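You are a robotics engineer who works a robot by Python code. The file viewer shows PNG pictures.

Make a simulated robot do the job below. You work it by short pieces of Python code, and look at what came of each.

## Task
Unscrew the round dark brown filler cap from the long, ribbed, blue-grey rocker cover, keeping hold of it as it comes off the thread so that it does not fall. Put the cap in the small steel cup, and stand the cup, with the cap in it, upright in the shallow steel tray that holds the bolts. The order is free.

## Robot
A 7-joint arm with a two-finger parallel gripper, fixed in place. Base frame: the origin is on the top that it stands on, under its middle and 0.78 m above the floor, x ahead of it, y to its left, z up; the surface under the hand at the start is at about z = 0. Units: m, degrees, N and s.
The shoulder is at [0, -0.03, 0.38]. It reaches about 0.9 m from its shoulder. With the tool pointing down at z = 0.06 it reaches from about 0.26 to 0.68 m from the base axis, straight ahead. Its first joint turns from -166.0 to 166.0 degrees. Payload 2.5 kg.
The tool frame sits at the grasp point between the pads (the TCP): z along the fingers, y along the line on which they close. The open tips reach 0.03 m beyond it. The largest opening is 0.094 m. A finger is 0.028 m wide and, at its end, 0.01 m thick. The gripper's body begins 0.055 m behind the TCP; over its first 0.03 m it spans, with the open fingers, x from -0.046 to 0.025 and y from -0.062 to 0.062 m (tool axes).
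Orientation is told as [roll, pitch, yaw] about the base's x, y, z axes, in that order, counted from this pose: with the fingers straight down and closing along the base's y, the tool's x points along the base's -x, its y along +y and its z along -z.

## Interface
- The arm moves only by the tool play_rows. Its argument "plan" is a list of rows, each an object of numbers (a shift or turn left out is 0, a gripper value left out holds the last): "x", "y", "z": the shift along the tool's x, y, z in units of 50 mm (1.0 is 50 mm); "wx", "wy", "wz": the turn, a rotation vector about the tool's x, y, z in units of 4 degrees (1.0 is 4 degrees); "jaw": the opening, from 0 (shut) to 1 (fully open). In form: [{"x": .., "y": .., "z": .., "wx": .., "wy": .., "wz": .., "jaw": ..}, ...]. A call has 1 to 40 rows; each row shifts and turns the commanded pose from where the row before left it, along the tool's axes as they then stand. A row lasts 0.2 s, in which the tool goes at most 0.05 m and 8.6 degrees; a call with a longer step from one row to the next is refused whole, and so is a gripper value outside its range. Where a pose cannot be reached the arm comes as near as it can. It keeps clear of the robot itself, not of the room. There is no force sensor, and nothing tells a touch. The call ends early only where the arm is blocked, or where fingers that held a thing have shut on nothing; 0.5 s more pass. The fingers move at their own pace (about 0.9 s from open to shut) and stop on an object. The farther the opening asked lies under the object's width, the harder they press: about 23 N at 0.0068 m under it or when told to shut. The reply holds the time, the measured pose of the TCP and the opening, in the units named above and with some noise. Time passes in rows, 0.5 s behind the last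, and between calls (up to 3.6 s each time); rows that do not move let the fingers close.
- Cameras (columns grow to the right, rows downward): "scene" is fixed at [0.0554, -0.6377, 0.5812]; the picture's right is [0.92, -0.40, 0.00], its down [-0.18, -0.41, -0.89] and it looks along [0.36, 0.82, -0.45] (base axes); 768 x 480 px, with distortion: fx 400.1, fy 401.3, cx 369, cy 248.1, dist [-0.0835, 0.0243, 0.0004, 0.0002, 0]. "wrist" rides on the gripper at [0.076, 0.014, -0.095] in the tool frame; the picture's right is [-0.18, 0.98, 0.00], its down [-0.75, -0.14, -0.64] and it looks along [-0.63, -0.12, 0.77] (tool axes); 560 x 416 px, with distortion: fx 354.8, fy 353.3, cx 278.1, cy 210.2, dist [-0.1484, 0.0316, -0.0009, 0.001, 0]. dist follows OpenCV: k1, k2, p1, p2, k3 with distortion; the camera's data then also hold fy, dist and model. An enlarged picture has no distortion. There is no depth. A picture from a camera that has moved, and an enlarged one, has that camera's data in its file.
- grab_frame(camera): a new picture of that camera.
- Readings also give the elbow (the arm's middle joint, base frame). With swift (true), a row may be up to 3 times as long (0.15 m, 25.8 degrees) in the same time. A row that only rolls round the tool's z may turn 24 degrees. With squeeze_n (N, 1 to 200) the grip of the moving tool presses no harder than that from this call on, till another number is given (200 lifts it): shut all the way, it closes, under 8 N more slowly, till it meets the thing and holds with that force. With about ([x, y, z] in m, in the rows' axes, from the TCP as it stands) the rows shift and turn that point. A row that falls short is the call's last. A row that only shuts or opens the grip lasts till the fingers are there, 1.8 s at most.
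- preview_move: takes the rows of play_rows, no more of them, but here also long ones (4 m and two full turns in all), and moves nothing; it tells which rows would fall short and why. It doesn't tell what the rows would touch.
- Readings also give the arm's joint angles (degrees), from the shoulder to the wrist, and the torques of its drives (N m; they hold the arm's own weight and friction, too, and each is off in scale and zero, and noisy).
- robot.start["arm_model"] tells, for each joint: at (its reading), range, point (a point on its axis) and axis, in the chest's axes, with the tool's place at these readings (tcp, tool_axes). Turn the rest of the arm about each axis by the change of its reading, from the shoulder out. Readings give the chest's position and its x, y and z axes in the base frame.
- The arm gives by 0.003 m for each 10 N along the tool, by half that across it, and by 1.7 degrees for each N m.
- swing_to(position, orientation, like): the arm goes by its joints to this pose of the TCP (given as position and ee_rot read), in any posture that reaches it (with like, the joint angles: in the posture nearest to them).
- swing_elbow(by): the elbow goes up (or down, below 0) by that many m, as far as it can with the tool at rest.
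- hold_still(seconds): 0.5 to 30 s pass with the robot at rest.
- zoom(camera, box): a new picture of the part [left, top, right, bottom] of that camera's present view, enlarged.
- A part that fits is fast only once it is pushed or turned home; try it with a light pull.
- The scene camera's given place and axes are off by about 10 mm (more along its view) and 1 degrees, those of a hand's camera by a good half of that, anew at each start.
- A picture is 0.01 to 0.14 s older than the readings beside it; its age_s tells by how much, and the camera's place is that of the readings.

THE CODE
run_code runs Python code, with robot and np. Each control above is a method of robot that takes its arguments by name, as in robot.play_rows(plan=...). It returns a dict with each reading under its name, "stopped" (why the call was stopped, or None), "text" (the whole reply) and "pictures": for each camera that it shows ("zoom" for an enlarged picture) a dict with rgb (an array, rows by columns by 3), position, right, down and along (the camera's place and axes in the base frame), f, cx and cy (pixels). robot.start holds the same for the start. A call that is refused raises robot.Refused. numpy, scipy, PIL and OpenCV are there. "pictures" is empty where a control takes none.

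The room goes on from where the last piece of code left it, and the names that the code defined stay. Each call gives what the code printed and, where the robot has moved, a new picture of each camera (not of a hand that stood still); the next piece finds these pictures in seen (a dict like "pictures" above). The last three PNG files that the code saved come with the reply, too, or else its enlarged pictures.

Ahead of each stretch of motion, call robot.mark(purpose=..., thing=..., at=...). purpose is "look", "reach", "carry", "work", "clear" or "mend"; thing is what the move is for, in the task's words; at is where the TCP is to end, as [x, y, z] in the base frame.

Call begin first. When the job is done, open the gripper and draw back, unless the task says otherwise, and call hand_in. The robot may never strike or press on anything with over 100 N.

Request:
begin()

```text
The code runs in /workdir/runs/start0.
time: 0.0
position: [0.2684, 0.466, 0.3219]
ee_rot: [0.2, 0.0, 0.0]
width: 0.0938
joint angles: [-56.0, 39.0, 9.2, 78.3, -6.5, 63.2, 66.1]
joint torques: [0.5, -20.98, 1.55, -6.4, -0.18, -0.08, 0.16]
elbow: [0.1408, 0.1876, 0.6389]
chest position: [-0.0005, -0.0009, 0.3794]
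chest axes: [[1.0, 0.0002, 0.0], [-0.0002, 1.0, 0.0], [0.0, 0.0, 1.0]]
at 0 s; pictures: scene, wrist
```

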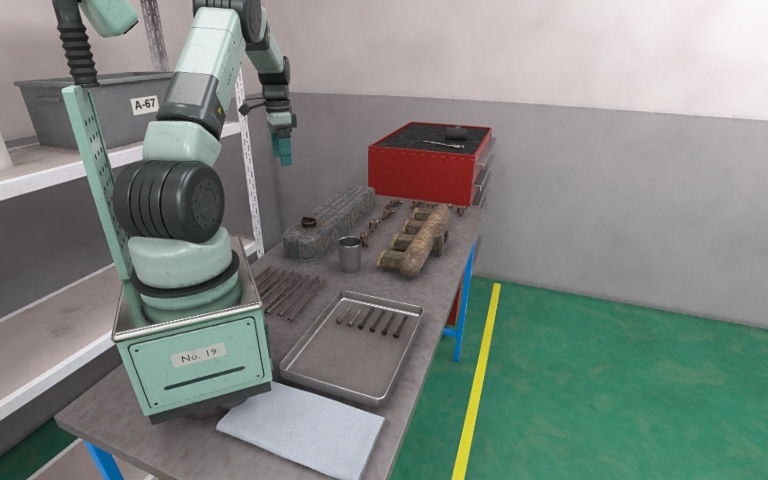

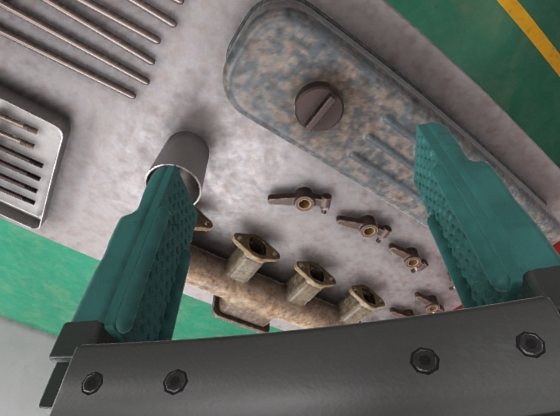

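```python
print({k:v for k,v in robot.start.items() if k!='pictures'})
for k,p in robot.start['pictures'].items():
    print(k,{a:b for a,b in p.items() if a!='rgb'})
z1=robot.zoom(camera='scene',box=[270,190,390,290])
z2=robot.zoom(camera='scene',box=[260,270,440,420])
z3=robot.zoom(camera='wrist',box=[260,60,380,150])
for z in (z1,z2,z3):
    print(z['text']); print({a:(b if a!='rgb' else b.shape) for a,b in z['pictures']['zoom'].items()})
```

```text
{'stopped': None, 'text': 'time: 0.0\nposition: [0.2684, 0.466, 0.3219]\nee_rot: [0.2, 0.0, 0.0]\nwidth: 0.0938\njoint angles: [-56.0, 39.0, 9.2, 78.3, -6.5, 63.2, 66.1]\njoint torques: [0.5, -20.98, 1.55, -6.4, -0.18, -0.08, 0.16]\nelbow: [0.1408, 0.1876, 0.6389]\nchest position: [-0.0005, -0.0009, 0.3794]\nchest axes: [[1.0, 0.0002, 0.0], [-0.0002, 1.0, 0.0], [0.0, 0.0, 1.0]]', 'time': 0.0, 'position': [0.2684, 0.466, 0.3219], 'ee_rot': [0.2, 0.0, 0.0], 'width': 0.0938, 'joint angles': [-56.0, 39.0, 9.2, 78.3, -6.5, 63.2, 66.1], 'joint torques': [0.5, -20.98, 1.55, -6.4, -0.18, -0.08, 0.16], 'elbow': [0.1408, 0.1876, 0.6389], 'chest position': [-0.0005, -0.0009, 0.3794], 'chest axes': [[1.0, 0.0002, 0.0], [-0.0002, 1.0, 0.0], [0.0, 0.0, 1.0]], 'arm_model': {'at': [-56.02, 39.04, 9.22, 78.27, -6.49, 63.19, 66.13], 'range': [[-164.0, 164.0], [-84.0, 118.0], [-147.0, 147.0], [2.0, 147.0], [-164.0, 164.0], [-115.0, 115.0], [-172.0, 172.0]], 'point': [[0.0, -0.03, -0.11], [0.0, -0.03, 0.0], [0.0386, 0.0273, 0.0852], [0.1398, 0.1881, 0.2609], [0.1878, 0.2863, 0.2471], [0.2675, 0.4663, 0.1477], [0.2675, 0.4663, 0.0777]], 'axis': [[0.0, 0.0, -1.0], [-0.8292, 0.5589, 0.0], [0.3521, 0.5224, 0.7767], [-0.8881, 0.4485, 0.1009], [0.361, 0.8163, -0.451], [-0.9145, 0.4045, 0.0], [0.0, 0.0, -1.0]], 'slides': [False, False, False, False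, False, False, False], 'tcp': [0.2675, 0.4663, -0.0573], 'tool_axes': [[-1.0, -0.0002, 0.0], [-0.0002, 1.0, 0.0], [0.0, 0.0, -1.0]]}}
scene {'position': array([ 0.0554, -0.6377,  0.5812]), 'right': array([ 0.9174, -0.398 ,  0.    ]), 'down': array([-0.1791, -0.4129, -0.893 ]), 'along': array([ 0.3554,  0.8192, -0.45  ]), 'f': 400.1, 'cx': 369.0, 'cy': 248.1, 'fy': 401.3, 'dist': array([-0.0835,  0.0243,  0.0004,  0.0002,  0.    ]), 'model': 'radial', 'age_s': 0.076}
wrist {'position': array([0.1899, 0.4808, 0.4165]), 'right': array([ 1.841e-01,  9.829e-01, -1.000e-04]), 'down': array([ 0.7531, -0.141 ,  0.6427]), 'along': array([ 0.6317, -0.1184, -0.7661]), 'f': 354.8, 'cx': 278.1, 'cy': 210.2, 'fy': 353.3, 'dist': array([-0.1484,  0.0316, -0.0009,  0.001 ,  0.    ]), 'model': 'radial', 'age_s': 0.082}
4.78 times; it has an f, cx and cy of its own
{'position': array([ 0.0554, -0.6377,  0.5812]), 'right': array([ 0.9174, -0.398 ,  0.    ]), 'down': array([-0.1791, -0.4129, -0.893 ]), 'along': array([ 0.3554,  0.8192, -0.45  ]), 'f': 1914.2, 'cx': 572.1, 'cy': 279.0, 'age_s': 0.076, 'rgb': (480, 768, 3)}
3.14 times; it has an f, cx and cy of its own
{'position': array([ 0.0554, -0.6377,  0.5812]), 'right': array([ 0.9174, -0.398 ,  0.    ]), 'down': array([-0.1791, -0.4129, -0.893 ]), 'along': array([ 0.3554,  0.8192, -0.45  ]), 'f': 1254.6, 'cx': 445.2, 'cy': -68.7, 'age_s': 0.076, 'rgb': (480, 768, 3)}
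4.31 times; it has an f, cx and cy of its own
{'position': array([0.1899, 0.4808, 0.4165]), 'right': array([ 1.841e-01,  9.829e-01, -1.000e-04]), 'down': array([ 0.7531, -0.141 ,  0.6427]), 'along': array([ 0.6317, -0.1184, -0.7661]), 'f': 1527.8, 'cx': 92.2, 'cy': 674.8, 'age_s': 0.082, 'rgb': (414, 560, 3)}
at 0 s; pictures: 002_zoom.png, 003_zoom.png, 004_zoom.png
```

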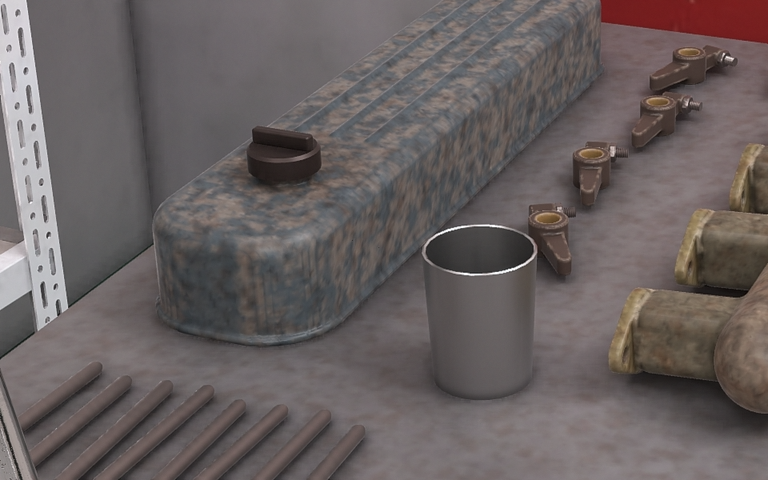

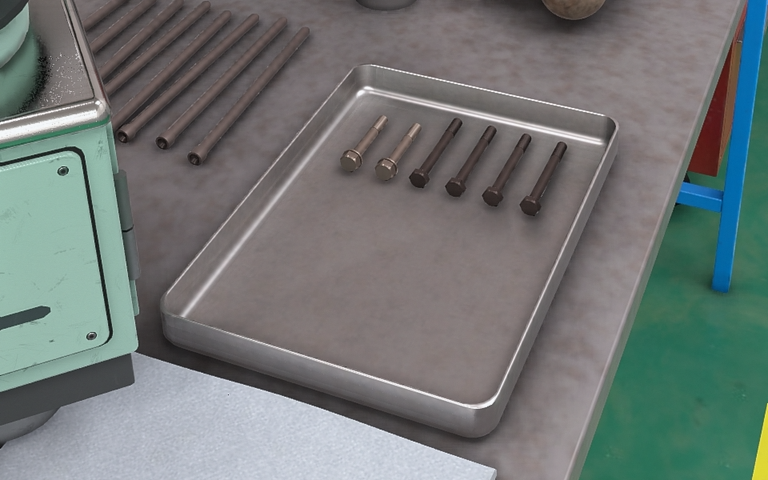

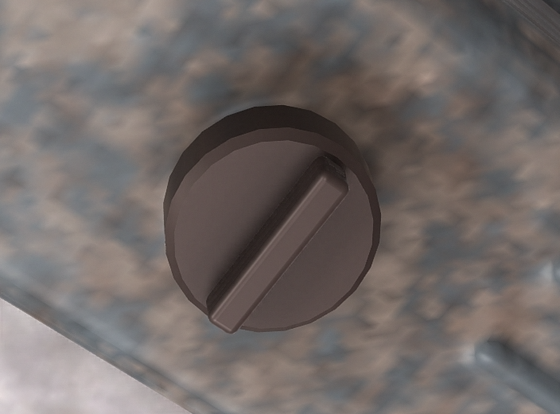

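```python
import cv2
from PIL import Image
from scipy.spatial.transform import Rotation as Rot
def ray(p,u,v):
    if 'dist' in p and p.get('dist') is not None:
        K=np.array([[p['f'],0,p['cx']],[0,p.get('fy',p['f']),p['cy']],[0,0,1.]])
        x,y=cv2.undistortPointsIter(np.array([[[u,v]]],float),K,np.array(p['dist']),None,None,(3,100,1e-10))[0,0]
    else:
        x,y=(u-p['cx'])/p['f'],(v-p['cy'])/p['f']
    d=x*p['right']+y*p['down']+p['along']
    return np.array(p['position']),d/np.linalg.norm(d)
def onz(p,u,v,z):
    o,d=ray(p,u,v); return o+d*(z-o[2])/d[2]
def tri(*rs):
    A=np.zeros((3,3));b=np.zeros(3)
    for o,d in rs:
        M=np.eye(3)-np.outer(d,d);A+=M;b+=M@o
    x=np.linalg.solve(A,b)
    return x,[float(np.linalg.norm(np.cross(x-o,d))) for o,d in rs]
def proj(p,X):
    X=np.atleast_2d(X)-p['position']
    c=np.stack([X@p['right'],X@p['down'],X@p['along']],1)
    if 'dist' in p and p.get('dist') is not None:
        K=np.array([[p['f'],0,p['cx']],[0,p.get('fy',p['f']),p['cy']],[0,0,1.]])
        return cv2.projectPoints(c,np.zeros(3),np.zeros(3),K,np.array(p['dist']))[0][:,0]
    return np.stack([c[:,0]/c[:,2]*p['f']+p['cx'],c[:,1]/c[:,2]*p['f']+p['cy']],1)
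def Z(cam,box): return robot.zoom(camera=cam,box=box)['pictures']['zoom']
np.set_printoptions(precision=4,suppress=True)
S1=z1['pictures']['zoom'];S2=z2['pictures']['zoom'];W1=z3['pictures']['zoom']
S3=Z('scene',[275,200,345,244])
W2=Z('wrist',[110,115,250,220])
W3=Z('wrist',[0,60,200,240])
print(tri(ray(S1,282,133),ray(W1,279,251)))
```

```text
(array([0.339 , 0.4942, 0.1058]), [0.0023645113860781366, 0.00236451138607801])
at 0 s; pictures: 005_zoom.png, 006_zoom.png, 007_zoom.png
```

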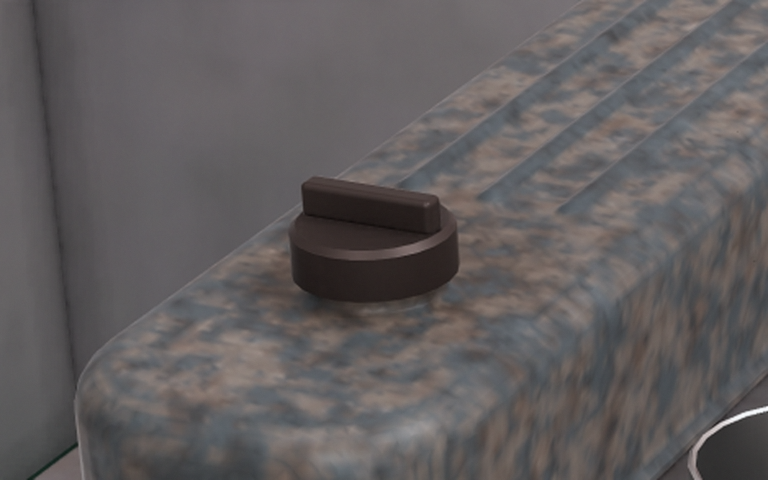

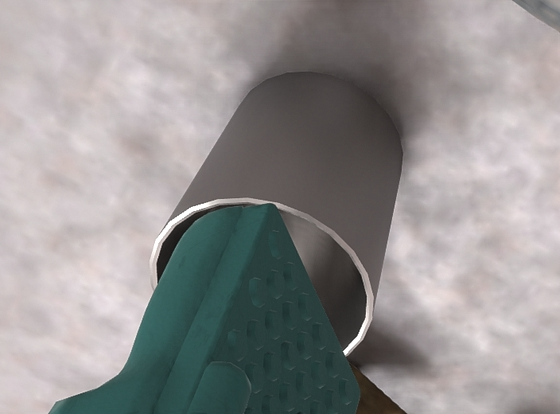

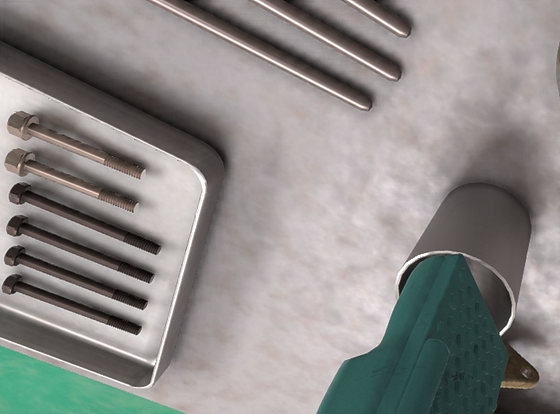

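```python
from scipy.optimize import least_squares
print('bar',tri(ray(S3,309,180),ray(W1,337,180)),tri(ray(S3,434,198),ray(W1,222,324)))
# bolt tips
for s,w in [((384,117),(143,174)),((418,125),(137,207)),((458,120),(159,249)),((493,128),(153,278)),((527,136),(147,304)),((562,144),(141,330)),((305,30),(370,105)),((280,18),(397,73))]:
    print('bolt',tri(ray(S2,*s),ray(W3,*w)), onz(S2,*s,.006), onz(W3,*w,.006))
def circfit(P):
    P=np.array(P)[:,:2]
    r=least_squares(lambda q:np.hypot(P[:,0]-q[0],P[:,1]-q[1])-q[2],[*P.mean(0),.03])
    return r.x,np.abs(r.fun).max().round(4)
rimS=[(423,250),(537,249),(480,225),(480,274),(440,232),(520,232),(440,268),(520,267)]
rimW=[(153,262),(165,232),(195,208),(245,200),(300,215),(345,250),(368,290),(366,325),(349,352)]
for z in [.07,.08,.085,.09,.095,.1]:
    print(z,circfit([onz(S1,*p,z) for p in rimS]),circfit([onz(W2,*p,z) for p in rimW]))
print('cup base',circfit([onz(S1,*p,0) for p in [(434,378),(445,390),(482,399),(520,390),(532,376)]]),circfit([onz(W2,*p,0) for p in [(250,90),(275,75),(310,71),(350,81),(385,106),(402,145)]]))
for p in [(362,64),(617,120),(490,410),(160,308)]:
    print('tray',onz(S2,*p,.03))
for z in [.09,.095,.1]:
    print('cap',circfit([onz(W1,*p,z) for p in [(164,215),(180,170),(230,137),(290,127),(345,150),(380,210),(372,265),(335,308),(280,330),(185,297)]]))
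```

```text
bar (array([0.3251, 0.5077, 0.1069]), [0.0023606792817083347, 0.0023606792817084223]) (array([0.3538, 0.4798, 0.1068]), [0.0027016698902985283, 0.00270166989029853])
bolt (array([0.3314, 0.1232, 0.0107]), [0.002197902953880464, 0.0021979029538805677]) [0.3361 0.1305 0.006 ] [0.3307 0.1199 0.006 ]
bolt (array([0.3518, 0.1037, 0.0099]), [0.002498285150425436, 0.002498285150425386]) [0.3566 0.1099 0.006 ] [0.3506 0.1012 0.006 ]
bolt (array([0.3828, 0.0973, 0.0098]), [0.0026141997165605203, 0.0026141997165604657]) [0.388  0.1036 0.006 ] [0.3816 0.095  0.006 ]
bolt (array([0.4035, 0.0776, 0.0091]), [0.002733468085605571, 0.0027334680856056642]) [0.4086 0.083  0.006 ] [0.402  0.0759 0.006 ]
bolt (array([0.4231, 0.0584, 0.0085]), [0.0028224520650964482, 0.0028224520650963966]) [0.4281 0.0632 0.006 ] [0.4213 0.0574 0.006 ]
bolt (array([0.4432, 0.0389, 0.0085]), [0.0025388406130654145, 0.002538840613065304]) [0.448  0.0434 0.006 ] [0.4417 0.0378 0.006 ]
bolt (array([0.3171, 0.2786, 0.0073]), [0.001551233149766223, 0.0015512331497662287]) [0.3194 0.2813 0.006 ] [0.3159 0.2783 0.006 ]
bolt (array([0.302 , 0.303 , 0.0099]), [0.0014481234909636679, 0.0014481234909636727]) [0.3052 0.31   0.006 ] [0.3015 0.3016 0.006 ]
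0.07 (array([0.4235, 0.3529, 0.0348]), np.float64(0.0007)) (array([0.4174, 0.306 , 0.0346]), np.float64(0.0007))
0.08 (array([0.4163, 0.3335, 0.0341]), np.float64(0.0007)) (array([0.4108, 0.3111, 0.0336]), np.float64(0.0007))
0.085 (array([0.4127, 0.3238, 0.0338]), np.float64(0.0006)) (array([0.4076, 0.3136, 0.0331]), np.float64(0.0007))
0.09 (array([0.4091, 0.3142, 0.0334]), np.float64(0.0006)) (array([0.4043, 0.3161, 0.0326]), np.float64(0.0007))
0.095 (array([0.4055, 0.3045, 0.0331]), np.float64(0.0006)) (array([0.401 , 0.3186, 0.0321]), np.float64(0.0006))
0.1 (array([0.4019, 0.2948, 0.0328]), np.float64(0.0006)) (array([0.3977, 0.3212, 0.0316]), np.float64(0.0006))
cup base (array([0.4128, 0.3231, 0.0301]), np.float64(0.0004)) (array([0.4061, 0.3152, 0.03  ]), np.float64(0.0005))
tray [0.3344 0.1742 0.03  ]
tray [0.4838 0.0251 0.03  ]
tray [ 0.2783 -0.1864  0.03  ]
tray [ 0.1268 -0.0346  0.03  ]
cap (array([0.3393, 0.4934, 0.0244]), np.float64(0.001))
cap (array([0.337 , 0.4933, 0.0241]), np.float64(0.0009))
cap (array([0.3348, 0.4931, 0.0237]), np.float64(0.0009))
at 0 s; pictures: none, as the robot has not moved
```

```python
S4=Z('scene',[225,85,335,175])
W4=Z('wrist',[110,150,230,240])
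W5=Z('wrist',[390,105,510,195])
W0=robot.start['pictures']['wrist'];S0=robot.start['pictures']['scene']
for sy in (-1,1):
  for sx in (-1,1):
    X=np.array(robot.start['position'])+np.array([-sx*.007,sy*.047,-.03])
    print(sx,sy,proj(W0,X),proj(W4 if sy<0 else W5,X),proj(S4,X))
```

```text
-1 -1 [[177.6189 194.653 ]] [[323.0872 207.0118]] [[431.9203 439.739 ]]
1 -1 [[166.0485 169.0514]] [[269.093   91.5653]] [[405.312  442.6201]]
-1 1 [[391.6282 161.9319]] [[  7.8099 269.9526]] [[393.1678 398.3133]]
1 1 [[391.8941 132.3946]] [[ 10.9937 145.343 ]] [[368.1791 400.821 ]]
at 0 s; pictures: 008_zoom.png, 009_zoom.png, 010_zoom.png
```

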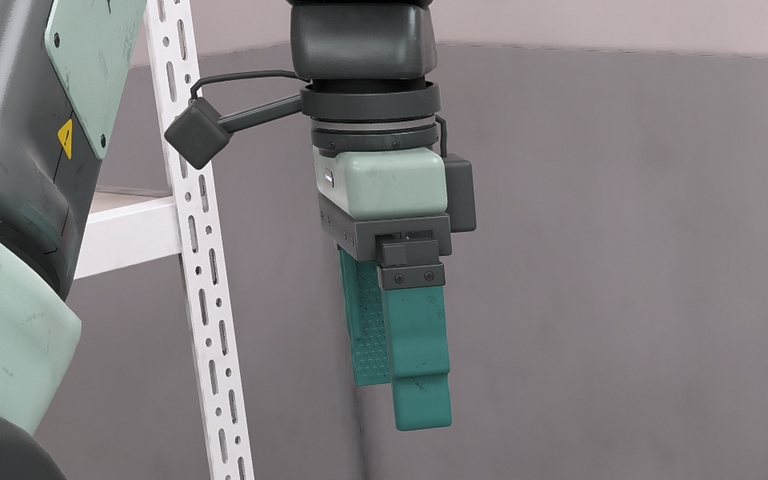

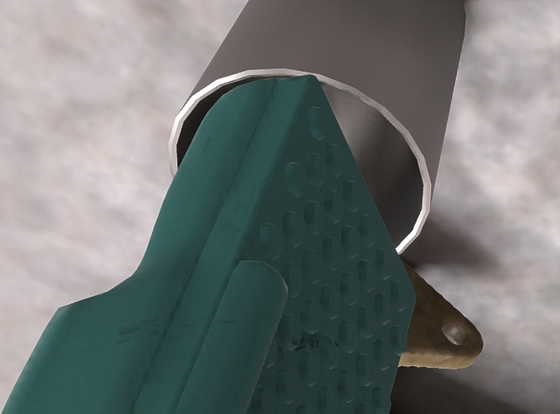

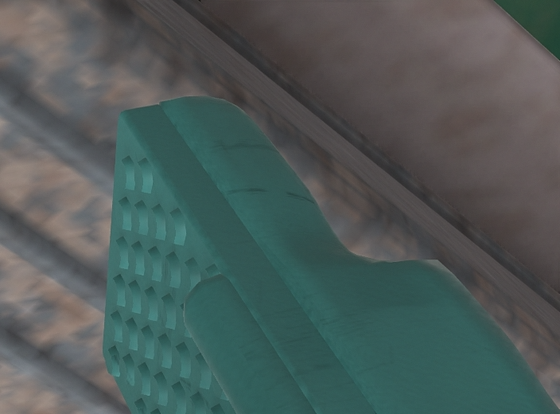

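```python
R0=np.diag([-1.,1,-1])
def Rtool(rot): return Rot.from_euler('xyz',rot,degrees=True).as_matrix()@R0
def camR(p): return np.stack([p['right'],p['down'],p['along']],1)
Rt=Rtool(robot.start['ee_rot']);pt=np.array(robot.start['position'])
Rc_t=Rt.T@camR(W0); pc_t=Rt.T@(W0['position']-pt)
print(Rc_t,pc_t)
def corr(p,q):
    # q: shift (cam axes, m), rotvec (cam axes, rad)
    R=camR(p); o=p['position']+R@q[:3]; R2=R@Rot.from_rotvec(q[3:6]).as_matrix()
    d=dict(p); d.update(position=o,right=R2[:,0],down=R2[:,1],along=R2[:,2]); return d
def intool(p):
    d=dict(p); d.update(position=pc_t,right=Rc_t[:,0],down=Rc_t[:,1],along=Rc_t[:,2]); return d
fobs=[(W4,(.014,-.047,.03),(316,75)),(W4,(-.014,-.047,.03),(416,294)),(W5,(.014,.047,.03),(121,111)),(W5,(-.014,.047,.03),(102,363))]
def res(q):
    r=[(proj(corr(intool(p),q),X)[0]-uv)/4 for p,X,uv in fobs]
    return np.concatenate(r+[q[:3]/.005,q[3:]/.009])
r=least_squares(res,np.zeros(6));qw=r.x;print(qw,r.fun)
def onx(p,u,v,x):
    o,d=ray(p,u,v); return o+d*(x-o[0])/d[0]
for uv in [(121,111),(160,102),(215,97),(250,118),(345,250),(437,261),(555,408)]:
    print(uv,onx(corr(intool(W5),qw),*uv,.014))
for uv in [(316,75),(240,88),(135,275),(60,307),(5,405)]:
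    print(uv,onx(corr(intool(W4),qw),*uv,.014))
for uv in [(73,320),(65,322),(50,357),(560,255)]:
    print(uv,onx(corr(intool(W0),qw),*uv,.014))
print('bar',tri(ray(S3,309,180),ray(corr(W1,qw),337,180)),tri(ray(S3,434,198),ray(corr(W1,qw),222,324)))
```

```text
[[-0.1841 -0.7531 -0.6317]
 [ 0.9829 -0.1388 -0.1211]
 [ 0.0035 -0.6432  0.7657]] [ 0.0785  0.0151 -0.0945]
[-0.0074 -0.0047  0.004  -0.0036 -0.0045  0.002 ] [-0.2168 -1.6323  0.7088  1.5695 -0.3215 -0.0051 -0.2154  0.1993 -1.4719
 -0.9435  0.8031 -0.4008 -0.4946  0.2252]
(121, 111) [0.014  0.0471 0.03  ]
(160, 102) [0.014  0.0506 0.0304]
(215, 97) [0.014  0.055  0.0297]
(250, 118) [0.014  0.0563 0.0252]
(345, 250) [0.014  0.0556 0.0042]
(437, 261) [0.014  0.0607 0.0012]
(555, 408) [ 0.014   0.0601 -0.0159]
(316, 75) [ 0.014  -0.0466  0.0288]
(240, 88) [ 0.014  -0.0538  0.0287]
(135, 275) [ 0.014  -0.0552  0.0031]
(60, 307) [ 0.014  -0.0604  0.0005]
(5, 405) [ 0.014  -0.0606 -0.01  ]
(73, 320) [ 0.014  -0.0601 -0.041 ]
(65, 322) [ 0.014  -0.0625 -0.0415]
(50, 357) [ 0.014  -0.0622 -0.0518]
(560, 255) [ 0.014   0.061  -0.0384]
bar (array([0.3215, 0.4984, 0.1101]), [0.003838869622993062, 0.0038388696229931735]) (array([0.3499, 0.4712, 0.1096]), [0.004434950169719803, 0.004434950169719964])
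at 0 s; pictures: none, as the robot has not moved
```

```python
for i in range(5):
    g=robot.grab_frame(camera='wrist'); p=g['pictures']['wrist']
    print({k:v for k,v in g.items() if k not in('pictures',)},p['position'],p['right'],p['along'])
```

```text
{'stopped': None, 'text': 'taken', 'taken': ''} [0.1899 0.4808 0.4165] [ 0.1841  0.9829 -0.0001] [ 0.6317 -0.1184 -0.7661]
{'stopped': None, 'text': 'taken', 'taken': ''} [0.1899 0.4808 0.4165] [ 0.1841  0.9829 -0.0001] [ 0.6317 -0.1184 -0.7661]
{'stopped': None, 'text': 'taken', 'taken': ''} [0.1899 0.4808 0.4165] [ 0.1841  0.9829 -0.0001] [ 0.6317 -0.1184 -0.7661]
{'stopped': None, 'text': 'taken', 'taken': ''} [0.1899 0.4808 0.4165] [ 0.1841  0.9829 -0.0001] [ 0.6317 -0.1184 -0.7661]
{'stopped': None, 'text': 'taken', 'taken': ''} [0.1899 0.4808 0.4165] [ 0.1841  0.9829 -0.0001] [ 0.6317 -0.1184 -0.7661]
at 0 s; pictures: none, as the robot has not moved
```

```python
from scipy.spatial.transform import Slerp
Rc_t=R0.T@camR(W0); pc_t=np.array([.076,.014,-.095])
U,_,Vt=np.linalg.svd(Rc_t);Rc_t=U@Vt
def campose(p):
    U,_,Vt=np.linalg.svd(camR(p)); R=U@Vt@Rc_t.T
    return p['position']-R@pc_t,R
def eul(R): return Rot.from_matrix(R@R0.T).as_euler('xyz',degrees=True)
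cmd={'p':campose(W0)[0],'R':R0.copy(),'jaw':1.0}
print(cmd)
def rows_from(poses,st=None):
    st=st or cmd
    p,R=st['p'].copy(),st['R'].copy();rows=[]
    for P,Rn,j in poses:
        d=R.T@(np.array(P)-p)/.05; w=np.degrees(Rot.from_matrix(R.T@Rn).as_rotvec())/4
        row=dict(x=d[0],y=d[1],z=d[2],wx=w[0],wy=w[1],wz=w[2])
        row={k:float(v) for k,v in row.items() if abs(v)>1e-7}
        if j is not None: row['jaw']=float(j)
        if not row: row={'x':0.0}
        rows.append(row);p,R=np.array(P,float),Rn
    return rows
def ease(s): return .5-.5*np.cos(np.pi*s)
def line(P,rot,n,jaw=None,st=None):
    st=st or cmd
    sl=Slerp([0,1],Rot.from_matrix([st['R'],Rtool(rot)]));out=[]
    for i in range(1,n+1):
        s=min(1,ease(i/n))
        out.append((st['p']+(np.array(P)-st['p'])*s,sl(s).as_matrix(),None if jaw is None else st['jaw']+(jaw-st['jaw'])*i/n))
    return out
log=[]
def play(poses,**kw):
    r=robot.play_rows(plan=rows_from(poses),**kw)
    cmd['p']=np.array(poses[-1][0],float);cmd['R']=poses[-1][1]
    js=[j for _,_,j in poses if j is not None]
    if js: cmd['jaw']=js[-1]
    print(r['text']);print('stopped',r['stopped'])
    w=r['pictures'].get('wrist') or robot.grab_frame(camera='wrist')['pictures']['wrist']
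    P,R=campose(w);print('cmd',cmd['p'],eul(cmd['R']),'\ncam-derived',P,eul(R))
    log.append((dict(cmd),r,w));return r
ps=line([.336,.485,.195],[0,0,-44],10,jaw=.36)
pv=robot.preview_move(plan=rows_from(ps)+[{'z':1.3}]+[{'wz':-22.5/4}]*13)
print(pv['text'])
```

```text
{'p': array([0.2659, 0.4668, 0.3215]), 'R': array([[-1.,  0.,  0.],
       [ 0.,  1.,  0.],
       [ 0.,  0., -1.]]), 'jaw': 1.0}
every row is in reach
at 0 s; pictures: scene, wrist
```

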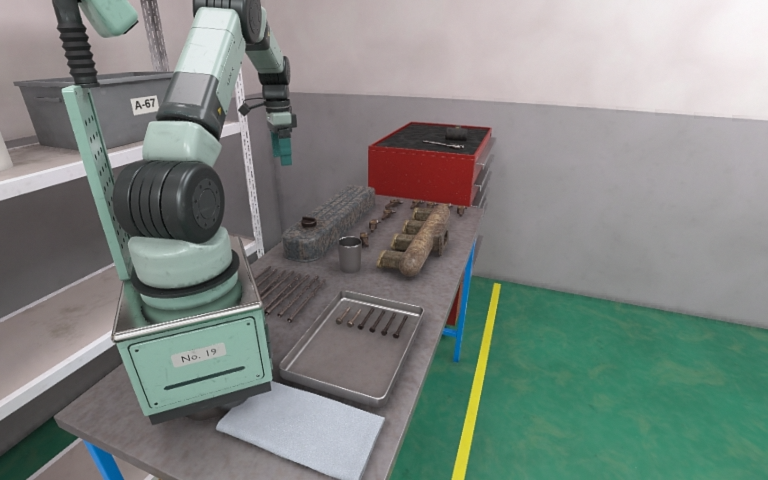

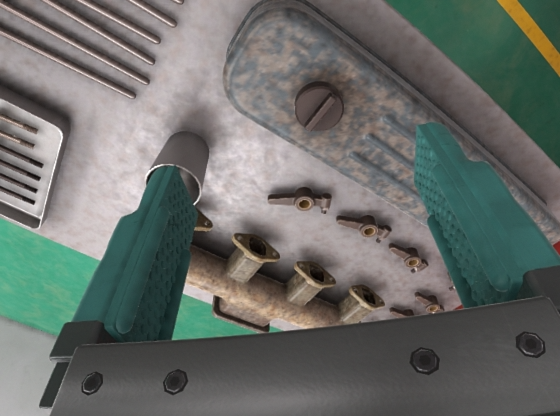

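```python
def tiles():
    return [Z('wrist',[x,y,x+200,y+149]) for y in (0,120,240) for x in (0,180,360)]
T0=tiles()
robot.mark(purpose='reach',thing='filler cap',at=[.336,.485,.128])
ps=line([.336,.485,.195],[0,0,-44],10,jaw=.5)
r=play(ps)
T1=tiles()
c=proj(corr(log[-1][2],qw),[.336,.485,.1])[0];print(c)
A1=Z('wrist',[int(c[0])-75,int(c[1])-56,int(c[0])+75,int(c[1])+56])
Image.fromarray(A1['rgb']).save('a1.png')
S5=Z('scene',[260,165,356,240]);Image.fromarray(S5['rgb']).save('s5.png')
```

```text
time: 2.5
position: [0.3366, 0.4832, 0.1958]
ee_rot: [-0.2, -0.1, -43.8]
width: 0.0469
joint angles: [-57.8, 56.5, -1.8, 67.5, 1.8, 56.3, 99.5]
joint torques: [0.96, -23.8, 0.55, -5.99, -0.16, -0.19, 0.11]
elbow: [0.1729, 0.2454, 0.5523]
joints allow a turn about the tool's z of: [100.0, -300.0]
chest position: [-0.0005, -0.0009, 0.3794]
chest axes: [[1.0, 0.0, 0.0], [0.0, 1.0, 0.0], [0.0, 0.0, 1.0]]
stopped None
cmd [0.336 0.485 0.195] [  0.   0. -44.] 
cam-derived [0.3372 0.4858 0.1944] [ -0.2199  -0.0845 -43.679 ]
[291.3356 102.7098]
at 2 s; pictures: scene, wrist, a1.png, s5.png
```

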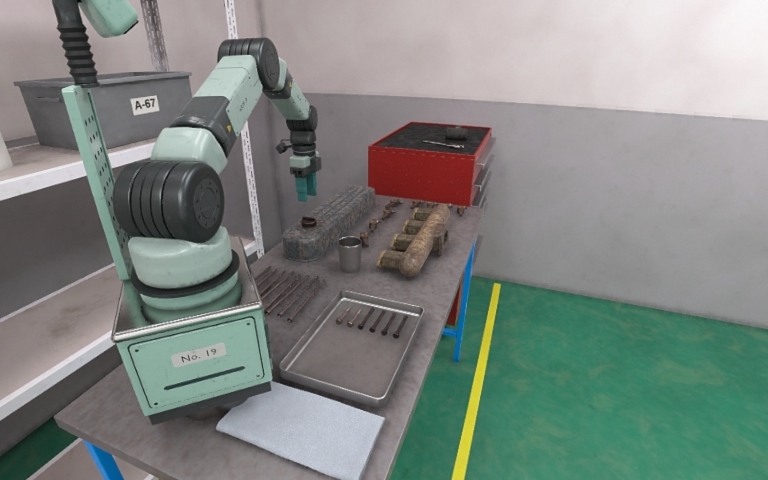

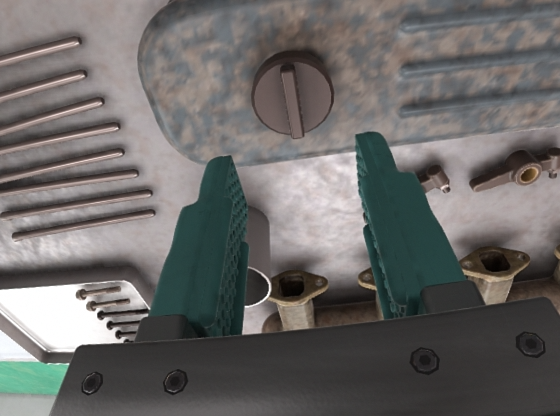

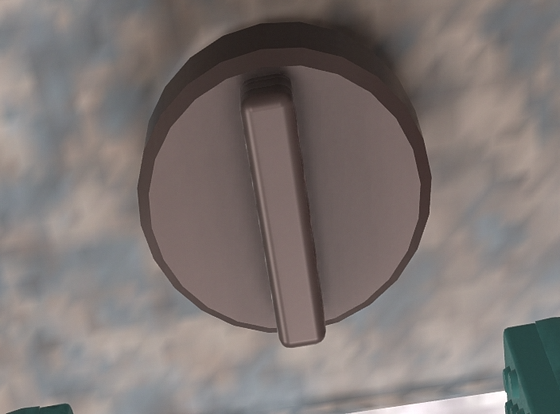

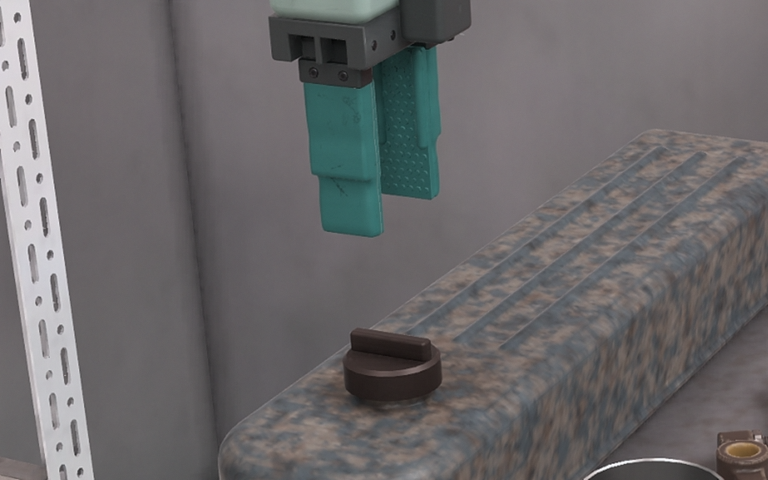

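```python
am=robot.start['arm_model']
def fk(q):
    p=np.array(am['tcp']);R=np.array(am['tool_axes']).T
    for i in range(6,-1,-1):
        a=np.array(am['axis'][i]);a/=np.linalg.norm(a);Q=Rot.from_rotvec(a*np.radians(q[i]-am['at'][i])).as_matrix();o=np.array(am['point'][i])
        p=o+Q@(p-o);R=Q@R
    return p+np.array([-0.0005,-0.0009,0.3794]),eul(R)
print(fk(r['joint angles']))
sift=cv2.SIFT_create(contrastThreshold=.01)
def feats(T):
    D=[];U=[]
    for p in T:
        g=cv2.cvtColor(p['rgb'],cv2.COLOR_RGB2GRAY);k,d=sift.detectAndCompute(g,None)
        if d is None: continue
        D.append(d);U+=[((a.pt[0]-p['cx'])/p['f'],(a.pt[1]-p['cy'])/p['f']) for a in k]
    return np.array(U),np.concatenate(D)
def match(Fa,Fb):
    m=cv2.BFMatcher().knnMatch(Fa[1],Fb[1],k=3);out=[]
    for ms in m:
        a=ms[0]; o=[b for b in ms[1:] if np.linalg.norm(Fb[0][b.trainIdx]-Fb[0][a.trainIdx])>.01]
        if not o or a.distance<.75*o[0].distance: out.append((*Fa[0][a.queryIdx],*Fb[0][a.trainIdx]))
    out=np.array(out);return out[np.linalg.norm(out[:,:2]-out[:,2:],axis=1)>.02]
F0,F1=feats(T0),feats(T1);M01=match(F0,F1)
E,mask=cv2.findEssentialMat(M01[:,:2],M01[:,2:],np.eye(3),cv2.RANSAC,.9999,.0015)
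print(len(M01),mask.sum());M01=M01[mask[:,0]>0]
W6=Z('wrist',[180,145,280,220]);W7=Z('wrist',[315,120,415,195]);S6=Z('scene',[280,180,344,232])
```

```text
(array([0.3354, 0.4833, 0.1948]), array([ -0.2806,  -0.0584, -43.6998]))
551 410
at 2 s; pictures: 041_zoom.png, 042_zoom.png, 043_zoom.png
```

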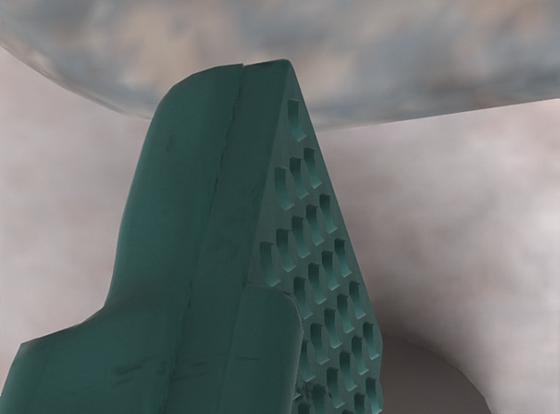

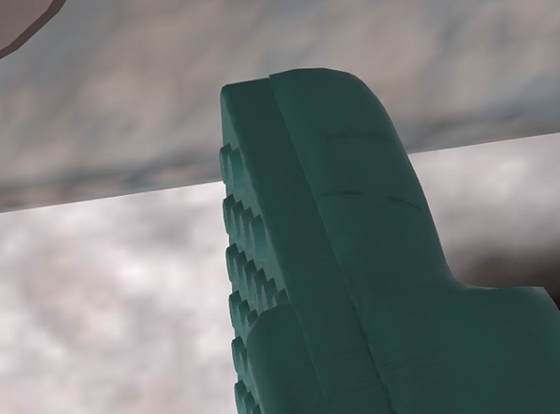

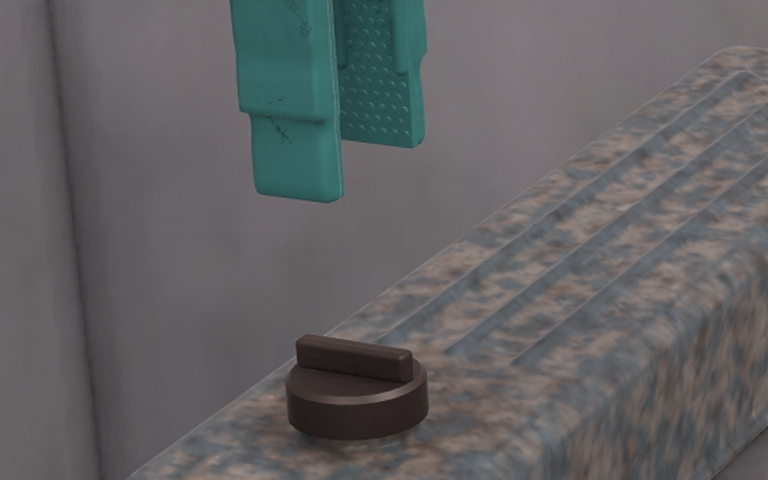

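```python
W1f=log[-1][2]
poses0=[campose(W0),campose(W1f)]
def wcam(p,pose,q):
    P,R=pose;Rc=R@Rc_t;d=dict(p);d.update(position=P+R@pc_t,right=Rc[:,0],down=Rc[:,1],along=Rc[:,2]);return corr(d,q)
# finger obs: pic, pose idx, sx, sy, width, uv
FO=[(W4,0,1,-1,.094,(316,75)),(W4,0,-1,-1,.094,(416,294)),(W5,0,1,1,.094,(121,111)),(W5,0,-1,1,.094,(102,363)),
    (W6,1,1,-1,.047,(290,59)),(W6,1,-1,-1,.047,(383,342)),(W7,1,1,1,.047,(221,85))]
FS=[(S6,1,-1,1,.047,(413,149)),(S6,1,-1,-1,.047,(345,198)),(S4,0,1,1,.094,(357,386))]
BO=[(W1,0,0,(337,180)),(W1,0,1,(222,324)),(A1,1,0,(268,103)),(A1,1,1,(303,344))]
BS=[(S6,0,(305,336)),(S6,1,(407,352))]
RO=[(A1,1,uv) for uv in [(148,195),(154,158),(170,123),(197,95),(232,75),(305,66),(341,76),(375,97),(400,128),(415,162),(419,200),(411,238),(393,272),(365,300),(240,323),(203,302),(172,270),(154,233)]]
MM=[(0,1,M01)]
def unpack(x):
    n=len(poses0)
    qw,qs,fm,cap=x[:6],x[6:12],x[12:15],x[15:22]
    ps=[(P+x[22+6*i:25+6*i],Rot.from_rotvec(x[25+6*i:28+6*i]).as_matrix()@R) for i,(P,R) in enumerate(poses0)]
    return qw,qs,fm,cap,ps
def resid(x,show=False):
    qw,qs,fm,cap,ps=unpack(x);out={}
    fp=lambda i,sx,sy,w: ps[i][0]+ps[i][1]@np.array([sx*(.014+fm[0]),sy*(w/2+fm[1]),.03+fm[2]])
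    bp=lambda e: np.array([cap[0],cap[1],cap[2]])+(2*e-1)*cap[4]*np.array([np.cos(cap[3]),np.sin(cap[3]),0])
    out['fo']=np.concatenate([(proj(wcam(p,ps[i],qw),fp(i,sx,sy,w))[0]-uv)/3 for p,i,sx,sy,w,uv in FO])
    out['fs']=np.concatenate([(proj(corr(p,qs),fp(i,sx,sy,w))[0]-uv)/2 for p,i,sx,sy,w,uv in FS])
    out['bo']=np.concatenate([(proj(wcam(p,ps[i],qw),bp(e))[0]-uv)/3 for p,i,e,uv in BO])
    out['bs']=np.concatenate([(proj(corr(p,qs),bp(e))[0]-uv)/1.5 for p,e,uv in BS])
    out['ro']=np.array([(np.linalg.norm(onz(wcam(p,ps[i],qw),*uv,cap[5])[:2]-cap[:2])-cap[6])/.0004 for p,i,uv in RO])
    e=[]
    for i,j,M in MM:
        a,b=wcam(W0,ps[i],qw),wcam(W0,ps[j],qw);Ra,Rb=camR(a),camR(b);t=b['position']-a['position'];t/=np.linalg.norm(t)
        da=np.c_[M[:,:2],np.ones(len(M))]@Ra.T;db=np.c_[M[:,2:],np.ones(len(M))]@Rb.T
        na=np.cross(t,da);nb=np.cross(t,db)
        e.append((na*db).sum(1)/np.sqrt(((na@Rb)[:,:2]**2).sum(1)+((nb@Ra)[:,:2]**2).sum(1))/.001)
    out['ep']=np.concatenate(e)
    out['pr']=np.concatenate([qw[:3]/.006,qw[3:]/.01,qs[:3]/.012,qs[3:]/.017,(fm-[0,.0005,0])/.0007]+[np.r_[x[22+6*i:25+6*i]/.0008,x[25+6*i:28+6*i]/.002] for i in range(len(ps))])
    if show:
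        for k,v in out.items(): print(k,v.round(1) if k!='ep' else v.std())
    return np.concatenate(list(out.values()))
def solve():
    x0=np.zeros(22+6*len(poses0));x0[15:22]=[.336,.485,.107,-.77,.02,.097,.022]
    s=least_squares(resid,x0,loss='soft_l1',x_scale=.001);resid(s.x,True)
    sd=np.sqrt(np.diag(np.linalg.inv(s.jac.T@s.jac)))
    a=unpack(s.x);print('qw',a[0],sd[:6],'\nqs',a[1],'\nfm',a[2],'\ncap',a[3],np.degrees(a[3][3]),sd[15:22]);print([ (P,eul(R)) for P,R in a[4]])
    return a
qw,qs,fm,cap,pfit=solve()
```

```text
fo [-0.5 -0.7 -0.1  0.6 -0.3  0.4  0.1 -2.3  0.2 -0.5  0.1  0.1  0.1  0.6]
fs [ 0.7 -0.2  0.2 -0.8 -0.1  0.4]
bo [ 0.3  1.5  0.2  0.7 -0.6  0.1 -0.6 -0.2]
bs [-0.6  0.1 -0.   0.4]
ro [ 0.   0.3  0.8  0.5  0.2 -0.2 -0.2 -0.1 -0.5 -0.2 -0.1 -0.   0.2  0.3
  0.9 -0.5 -0.7 -0.5]
ep 0.3799784824546664
pr [-1.1 -1.2  0.1 -0.8 -0.8  0.3  0.2  0.  -0.4 -0.5 -0.3  0.3 -0.5  0.3
 -0.1  1.1  0.4  0.4 -0.1 -0.5  0.4 -1.1 -0.4 -0.4  0.3  0.1 -0.4]
qw [-0.0067 -0.0071  0.0009 -0.0076 -0.0075  0.003 ] [0.0006 0.0007 0.0011 0.0037 0.0041 0.0031] 
qs [ 0.0021  0.0001 -0.0048 -0.0093 -0.0044  0.0058] 
fm [-0.0003  0.0007 -0.    ] 
cap [ 0.3355  0.4859  0.1009 -0.7914  0.0198  0.091   0.0219] -45.3448968627256 [0.0012 0.0008 0.0014 0.0154 0.0003 0.0016 0.0002]
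[(array([0.2668, 0.4671, 0.3218]), array([-0.0083, -0.0524,  0.044 ])), (array([0.3364, 0.4855, 0.1941]), array([ -0.207 ,  -0.0514, -43.7233]))]
at 2 s; pictures: none, as the robot has not moved
```

```python
robot.mark(purpose='reach',thing='filler cap',at=[.3352,.4853,.124])
r=play(line([.3352,.4853,.130],[0,0,-45.3],7,jaw=.3))
T2=tiles();W2f=log[-1][2]
c=proj(corr(W2f,qw),[.336,.485,.095])[0];print(c)
A2=Z('wrist',[int(c[0])-100,int(c[1])-75,int(c[0])+100,int(c[1])+75])
Image.fromarray(A2['rgb']).resize((A2['rgb'].shape[1]*2,A2['rgb'].shape[0]*2),Image.BICUBIC).save('a1.png')
S7=Z('scene',[280,190,344,242]);Image.fromarray(S7['rgb']).save('s5.png')
print(fk(r['joint angles']))
```

```text
time: 4.1
position: [0.3373, 0.4836, 0.1304]
ee_rot: [-0.2, 0.0, -45.1]
width: 0.0278
joint angles: [-57.9, 62.9, -2.1, 66.7, 2.4, 50.7, 100.3]
joint torques: [0.18, -24.43, 0.89, -5.46, -0.17, -0.15, 0.22]
elbow: [0.1816, 0.2557, 0.514]
joints allow a turn about the tool's z of: [100.0, -300.0]
chest position: [-0.0005, -0.0009, 0.3794]
chest axes: [[1.0, 0.0, 0.0], [0.0, 1.0, 0.0], [0.0, 0.0, 1.0]]
stopped None
cmd [0.3352 0.4853 0.13  ] [  0.    0.  -45.3] 
cam-derived [0.3365 0.4863 0.1308] [ -0.251    0.016  -44.9653]
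[294.831  167.0247]
(array([0.3364, 0.4838, 0.13  ]), array([ -0.2635,  -0.0707, -44.8858]))
at 4 s; pictures: scene, wrist, a1.png, s5.png
```

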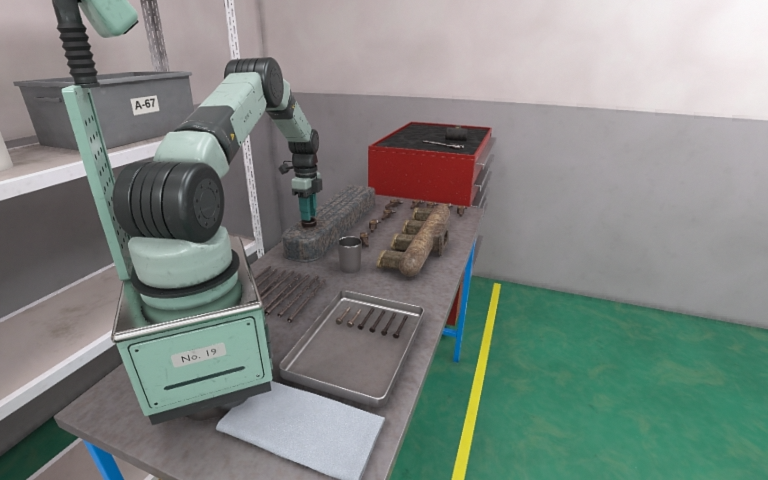

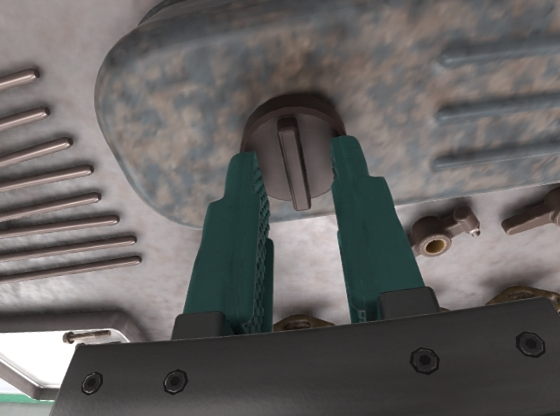

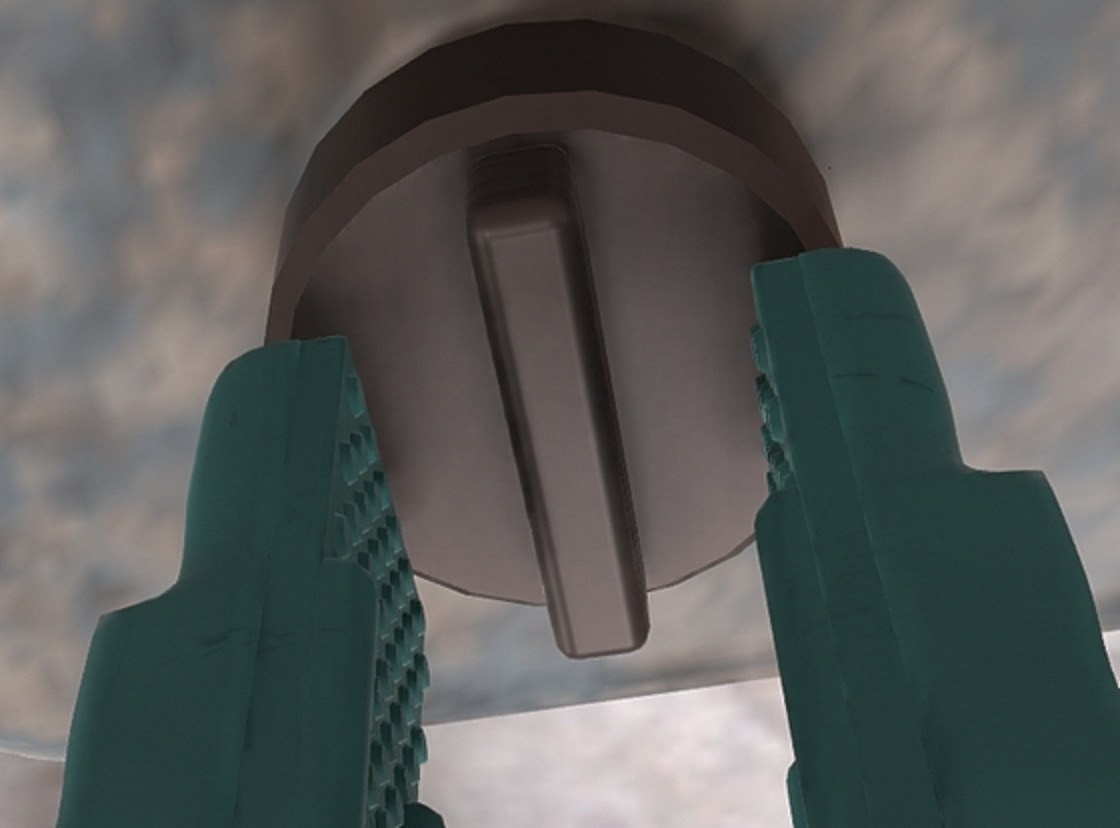

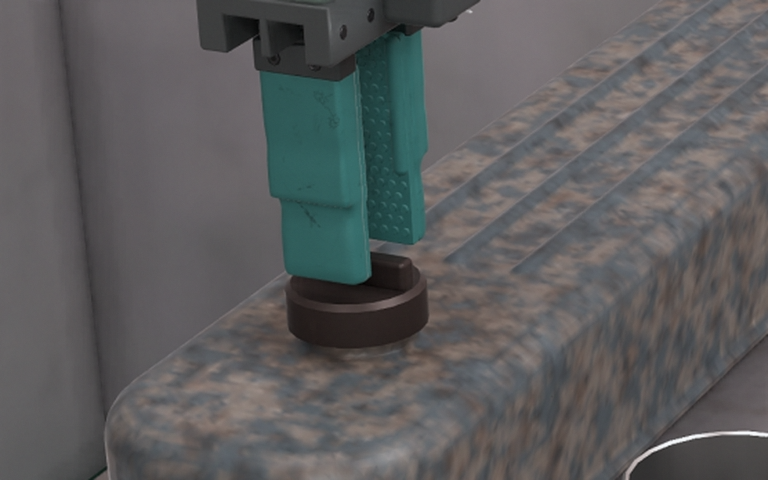

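```python
F2=feats(T2)
def good(Fa,Fb):
    M=match(Fa,Fb);E,mask=cv2.findEssentialMat(M[:,:2],M[:,2:],np.eye(3),cv2.RANSAC,.9999,.0015);print(len(M),mask.sum());return M[mask[:,0]>0]
poses0.append(campose(W2f))
MM+=[(0,2,good(F0,F2)),(1,2,good(F1,F2))]
h=lambda u,v:((u-.5)/2,(v-.5)/2)
FO+=[(A2,2,1,-1,.028,h(347,335)),(A2,2,1,1,.028,h(751,264))]
FS+=[(S7,2,-1,1,.028,(414,245)),(S7,2,-1,-1,.028,(372,280))]
BO+=[(A2,2,0,h(520,214)),(A2,2,1,h(604,654))]
RO+=[(A2,2,h(*uv)) for uv in [(295,310),(320,250),(370,196),(435,158),(590,130),(665,143),(730,176),(781,222),(470,594),(540,605),(680,583),(735,553)]]
qw,qs,fm,cap,pfit=solve()
P,R=pfit[-1];print('cap top in tool',R.T@(np.array([cap[0],cap[1],cap[5]])-P), 'base',np.array([cap[0],cap[1],cap[5]])-(P+R@[0,0,.03]))
```

```text
324 176
497 329
fo [-0.6 -0.6 -0.3  0.6 -0.3  0.2  0.2 -2.7  0.3 -0.5  0.  -0.1 -0.   0.5
  0.1 -0.1  0.1  0.3]
fs [ 0.5 -0.1  0.  -0.6  0.1  0.5  0.6  0.4  0.5 -1.3]
bo [ 0.3  0.9  0.1  0.5 -0.7 -0.7 -0.5 -0.4 -0.1  1.2 -0.3  0.2]
bs [-1.3  0.2 -0.3  0.5]
ro [-0.   0.2  0.8  0.5  0.2 -0.2 -0.2 -0.2 -0.6 -0.3 -0.2 -0.2 -0.   0.1
  0.5 -0.7 -0.9 -0.6 -0.2  0.6  0.6  0.2  0.1  0.3 -0.2 -0.7 -0.  -0.
  0.7  0.7]
ep 0.4869044460266541
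pr [-1.1 -1.2  0.2 -0.6 -0.7  0.4  0.1 -0.2 -0.1 -0.6 -0.3  0.3 -0.6  0.2
 -0.1  1.3  0.5  0.6  0.  -0.5  0.3 -1.4 -0.3  0.2  0.5  0.6 -0.5  0.
 -0.1 -1.1 -0.1 -0.4  0.2]
qw [-0.0068 -0.007   0.0012 -0.0063 -0.0066  0.0038] [0.0005 0.0007 0.001  0.0032 0.0037 0.0029] 
qs [ 0.0016 -0.0019 -0.0016 -0.0101 -0.0046  0.0058] 
fm [-0.0004  0.0006 -0.    ] 
cap [ 0.3351  0.4863  0.1015 -0.7894  0.0199  0.0922  0.0218] -45.22836828548538 [0.0007 0.0006 0.0012 0.0118 0.0003 0.0013 0.0002]
[(array([0.267 , 0.4672, 0.3219]), array([ 0.0039, -0.0533,  0.0311])), (array([0.3361, 0.4856, 0.1946]), array([ -0.2274,  -0.0017, -43.7313])), (array([0.3365, 0.4862, 0.13  ]), array([ -0.2333,  -0.0252, -44.9471]))]
cap top in tool [ 0.001  -0.0008  0.0378] base [-0.0013  0.0001 -0.0078]
at 4 s; pictures: none, as the robot has not moved
```

```python
G=cmd['p']+[-.0011,0,-.0064]
robot.mark(purpose='reach',thing='filler cap',at=G.tolist())
ps=line(G,[0,0,-45.4],3,jaw=.2)
ps+=[(G,ps[-1][1],0.0)]
r=play(ps)
def look(sbox=[280,190,344,242],wbox=[194,92,394,242]):
    a=Z('wrist',wbox);s=Z('scene',sbox)
    Image.fromarray(a['rgb']).save('a1.png');Image.fromarray(s['rgb']).save('s5.png');return a,s
A3,S8=look()
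```

```text
time: 5.4
position: [0.3356, 0.4848, 0.1249]
ee_rot: [-0.1, 0.1, -45.2]
width: 0.0071
joint angles: [-58.0, 63.4, -2.1, 66.8, 2.7, 50.0, 100.7]
joint torques: [0.78, -24.93, 0.2, -6.31, -0.19, -0.53, 0.28]
elbow: [0.1832, 0.2588, 0.5142]
joints allow a turn about the tool's z of: [90.0, -310.0]
chest position: [-0.0005, -0.0009, 0.3794]
chest axes: [[1.0, 0.0, 0.0], [0.0, 1.0, 0.0], [0.0, 0.0, 1.0]]
stopped None
cmd [0.3341 0.4853 0.1236] [  0.    0.  -45.4] 
cam-derived [0.3349 0.4873 0.1235] [ -0.137    0.1507 -45.344 ]
at 5 s; pictures: scene, wrist, a1.png, s5.png
```

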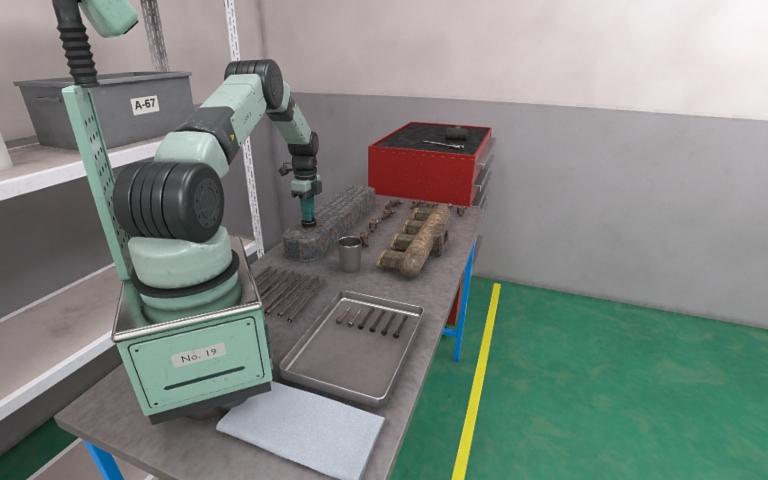

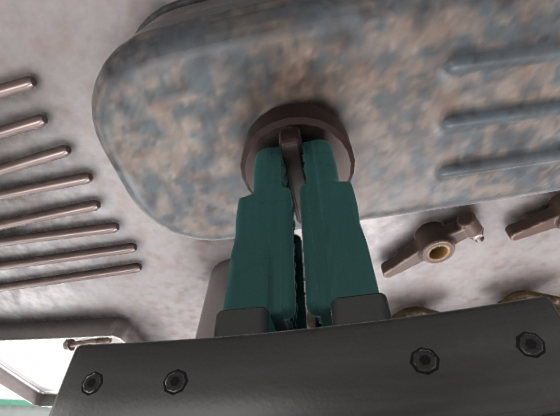

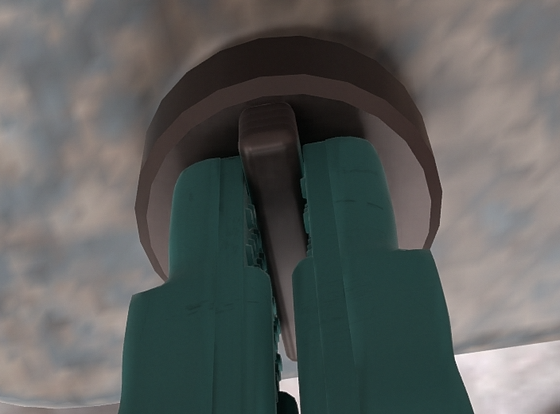

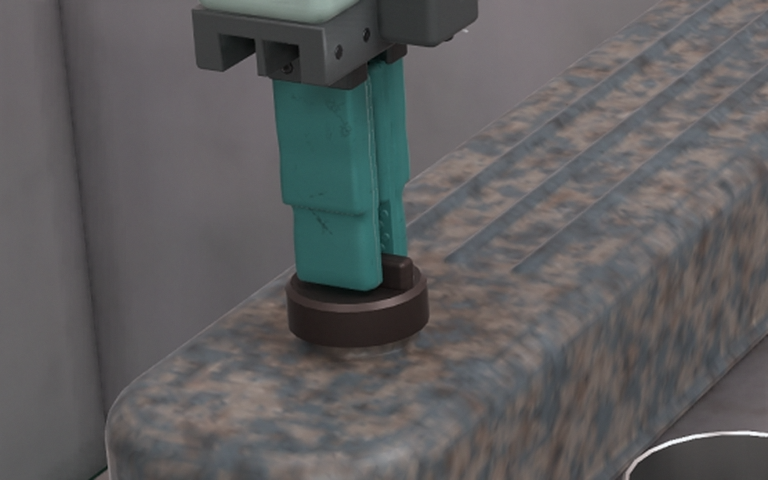

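```python
def turn(steps,pitch=.003):
    out=[];a=0
    for s in steps:
        a+=s;out.append((cmd['p']+[0,0,pitch*a/360],Rot.from_euler('z',a,degrees=True).as_matrix()@cmd['R'],None))
    return out
robot.mark(purpose='work',thing='filler cap',at=(cmd['p']+[0,0,.003]).tolist())
r=play(turn([3,6,9,11,11,11,9]))
A4,S9=look()
```

```text
time: 7.6
position: [0.3363, 0.4858, 0.1246]
ee_rot: [-0.3, 0.1, 14.5]
width: 0.007
joint angles: [-51.5, 63.6, 10.3, 67.1, -12.1, 50.4, 49.5]
joint torques: [0.08, -25.92, 2.27, -6.28, -0.19, -0.11, 0.28]
elbow: [0.2087, 0.2407, 0.511]
joints allow a turn about the tool's z of: [160.0, -250.0]
chest position: [-0.0005, -0.0009, 0.3794]
chest axes: [[1.0, 0.0, 0.0], [0.0, 1.0, 0.0], [0.0, 0.0, 1.0]]
stopped None
cmd [0.3341 0.4853 0.1241] [ 0.   0.  14.6] 
cam-derived [0.3349 0.4853 0.1248] [-0.1775  0.1192 14.5   ]
at 8 s; pictures: scene, wrist, a1.png, s5.png
```

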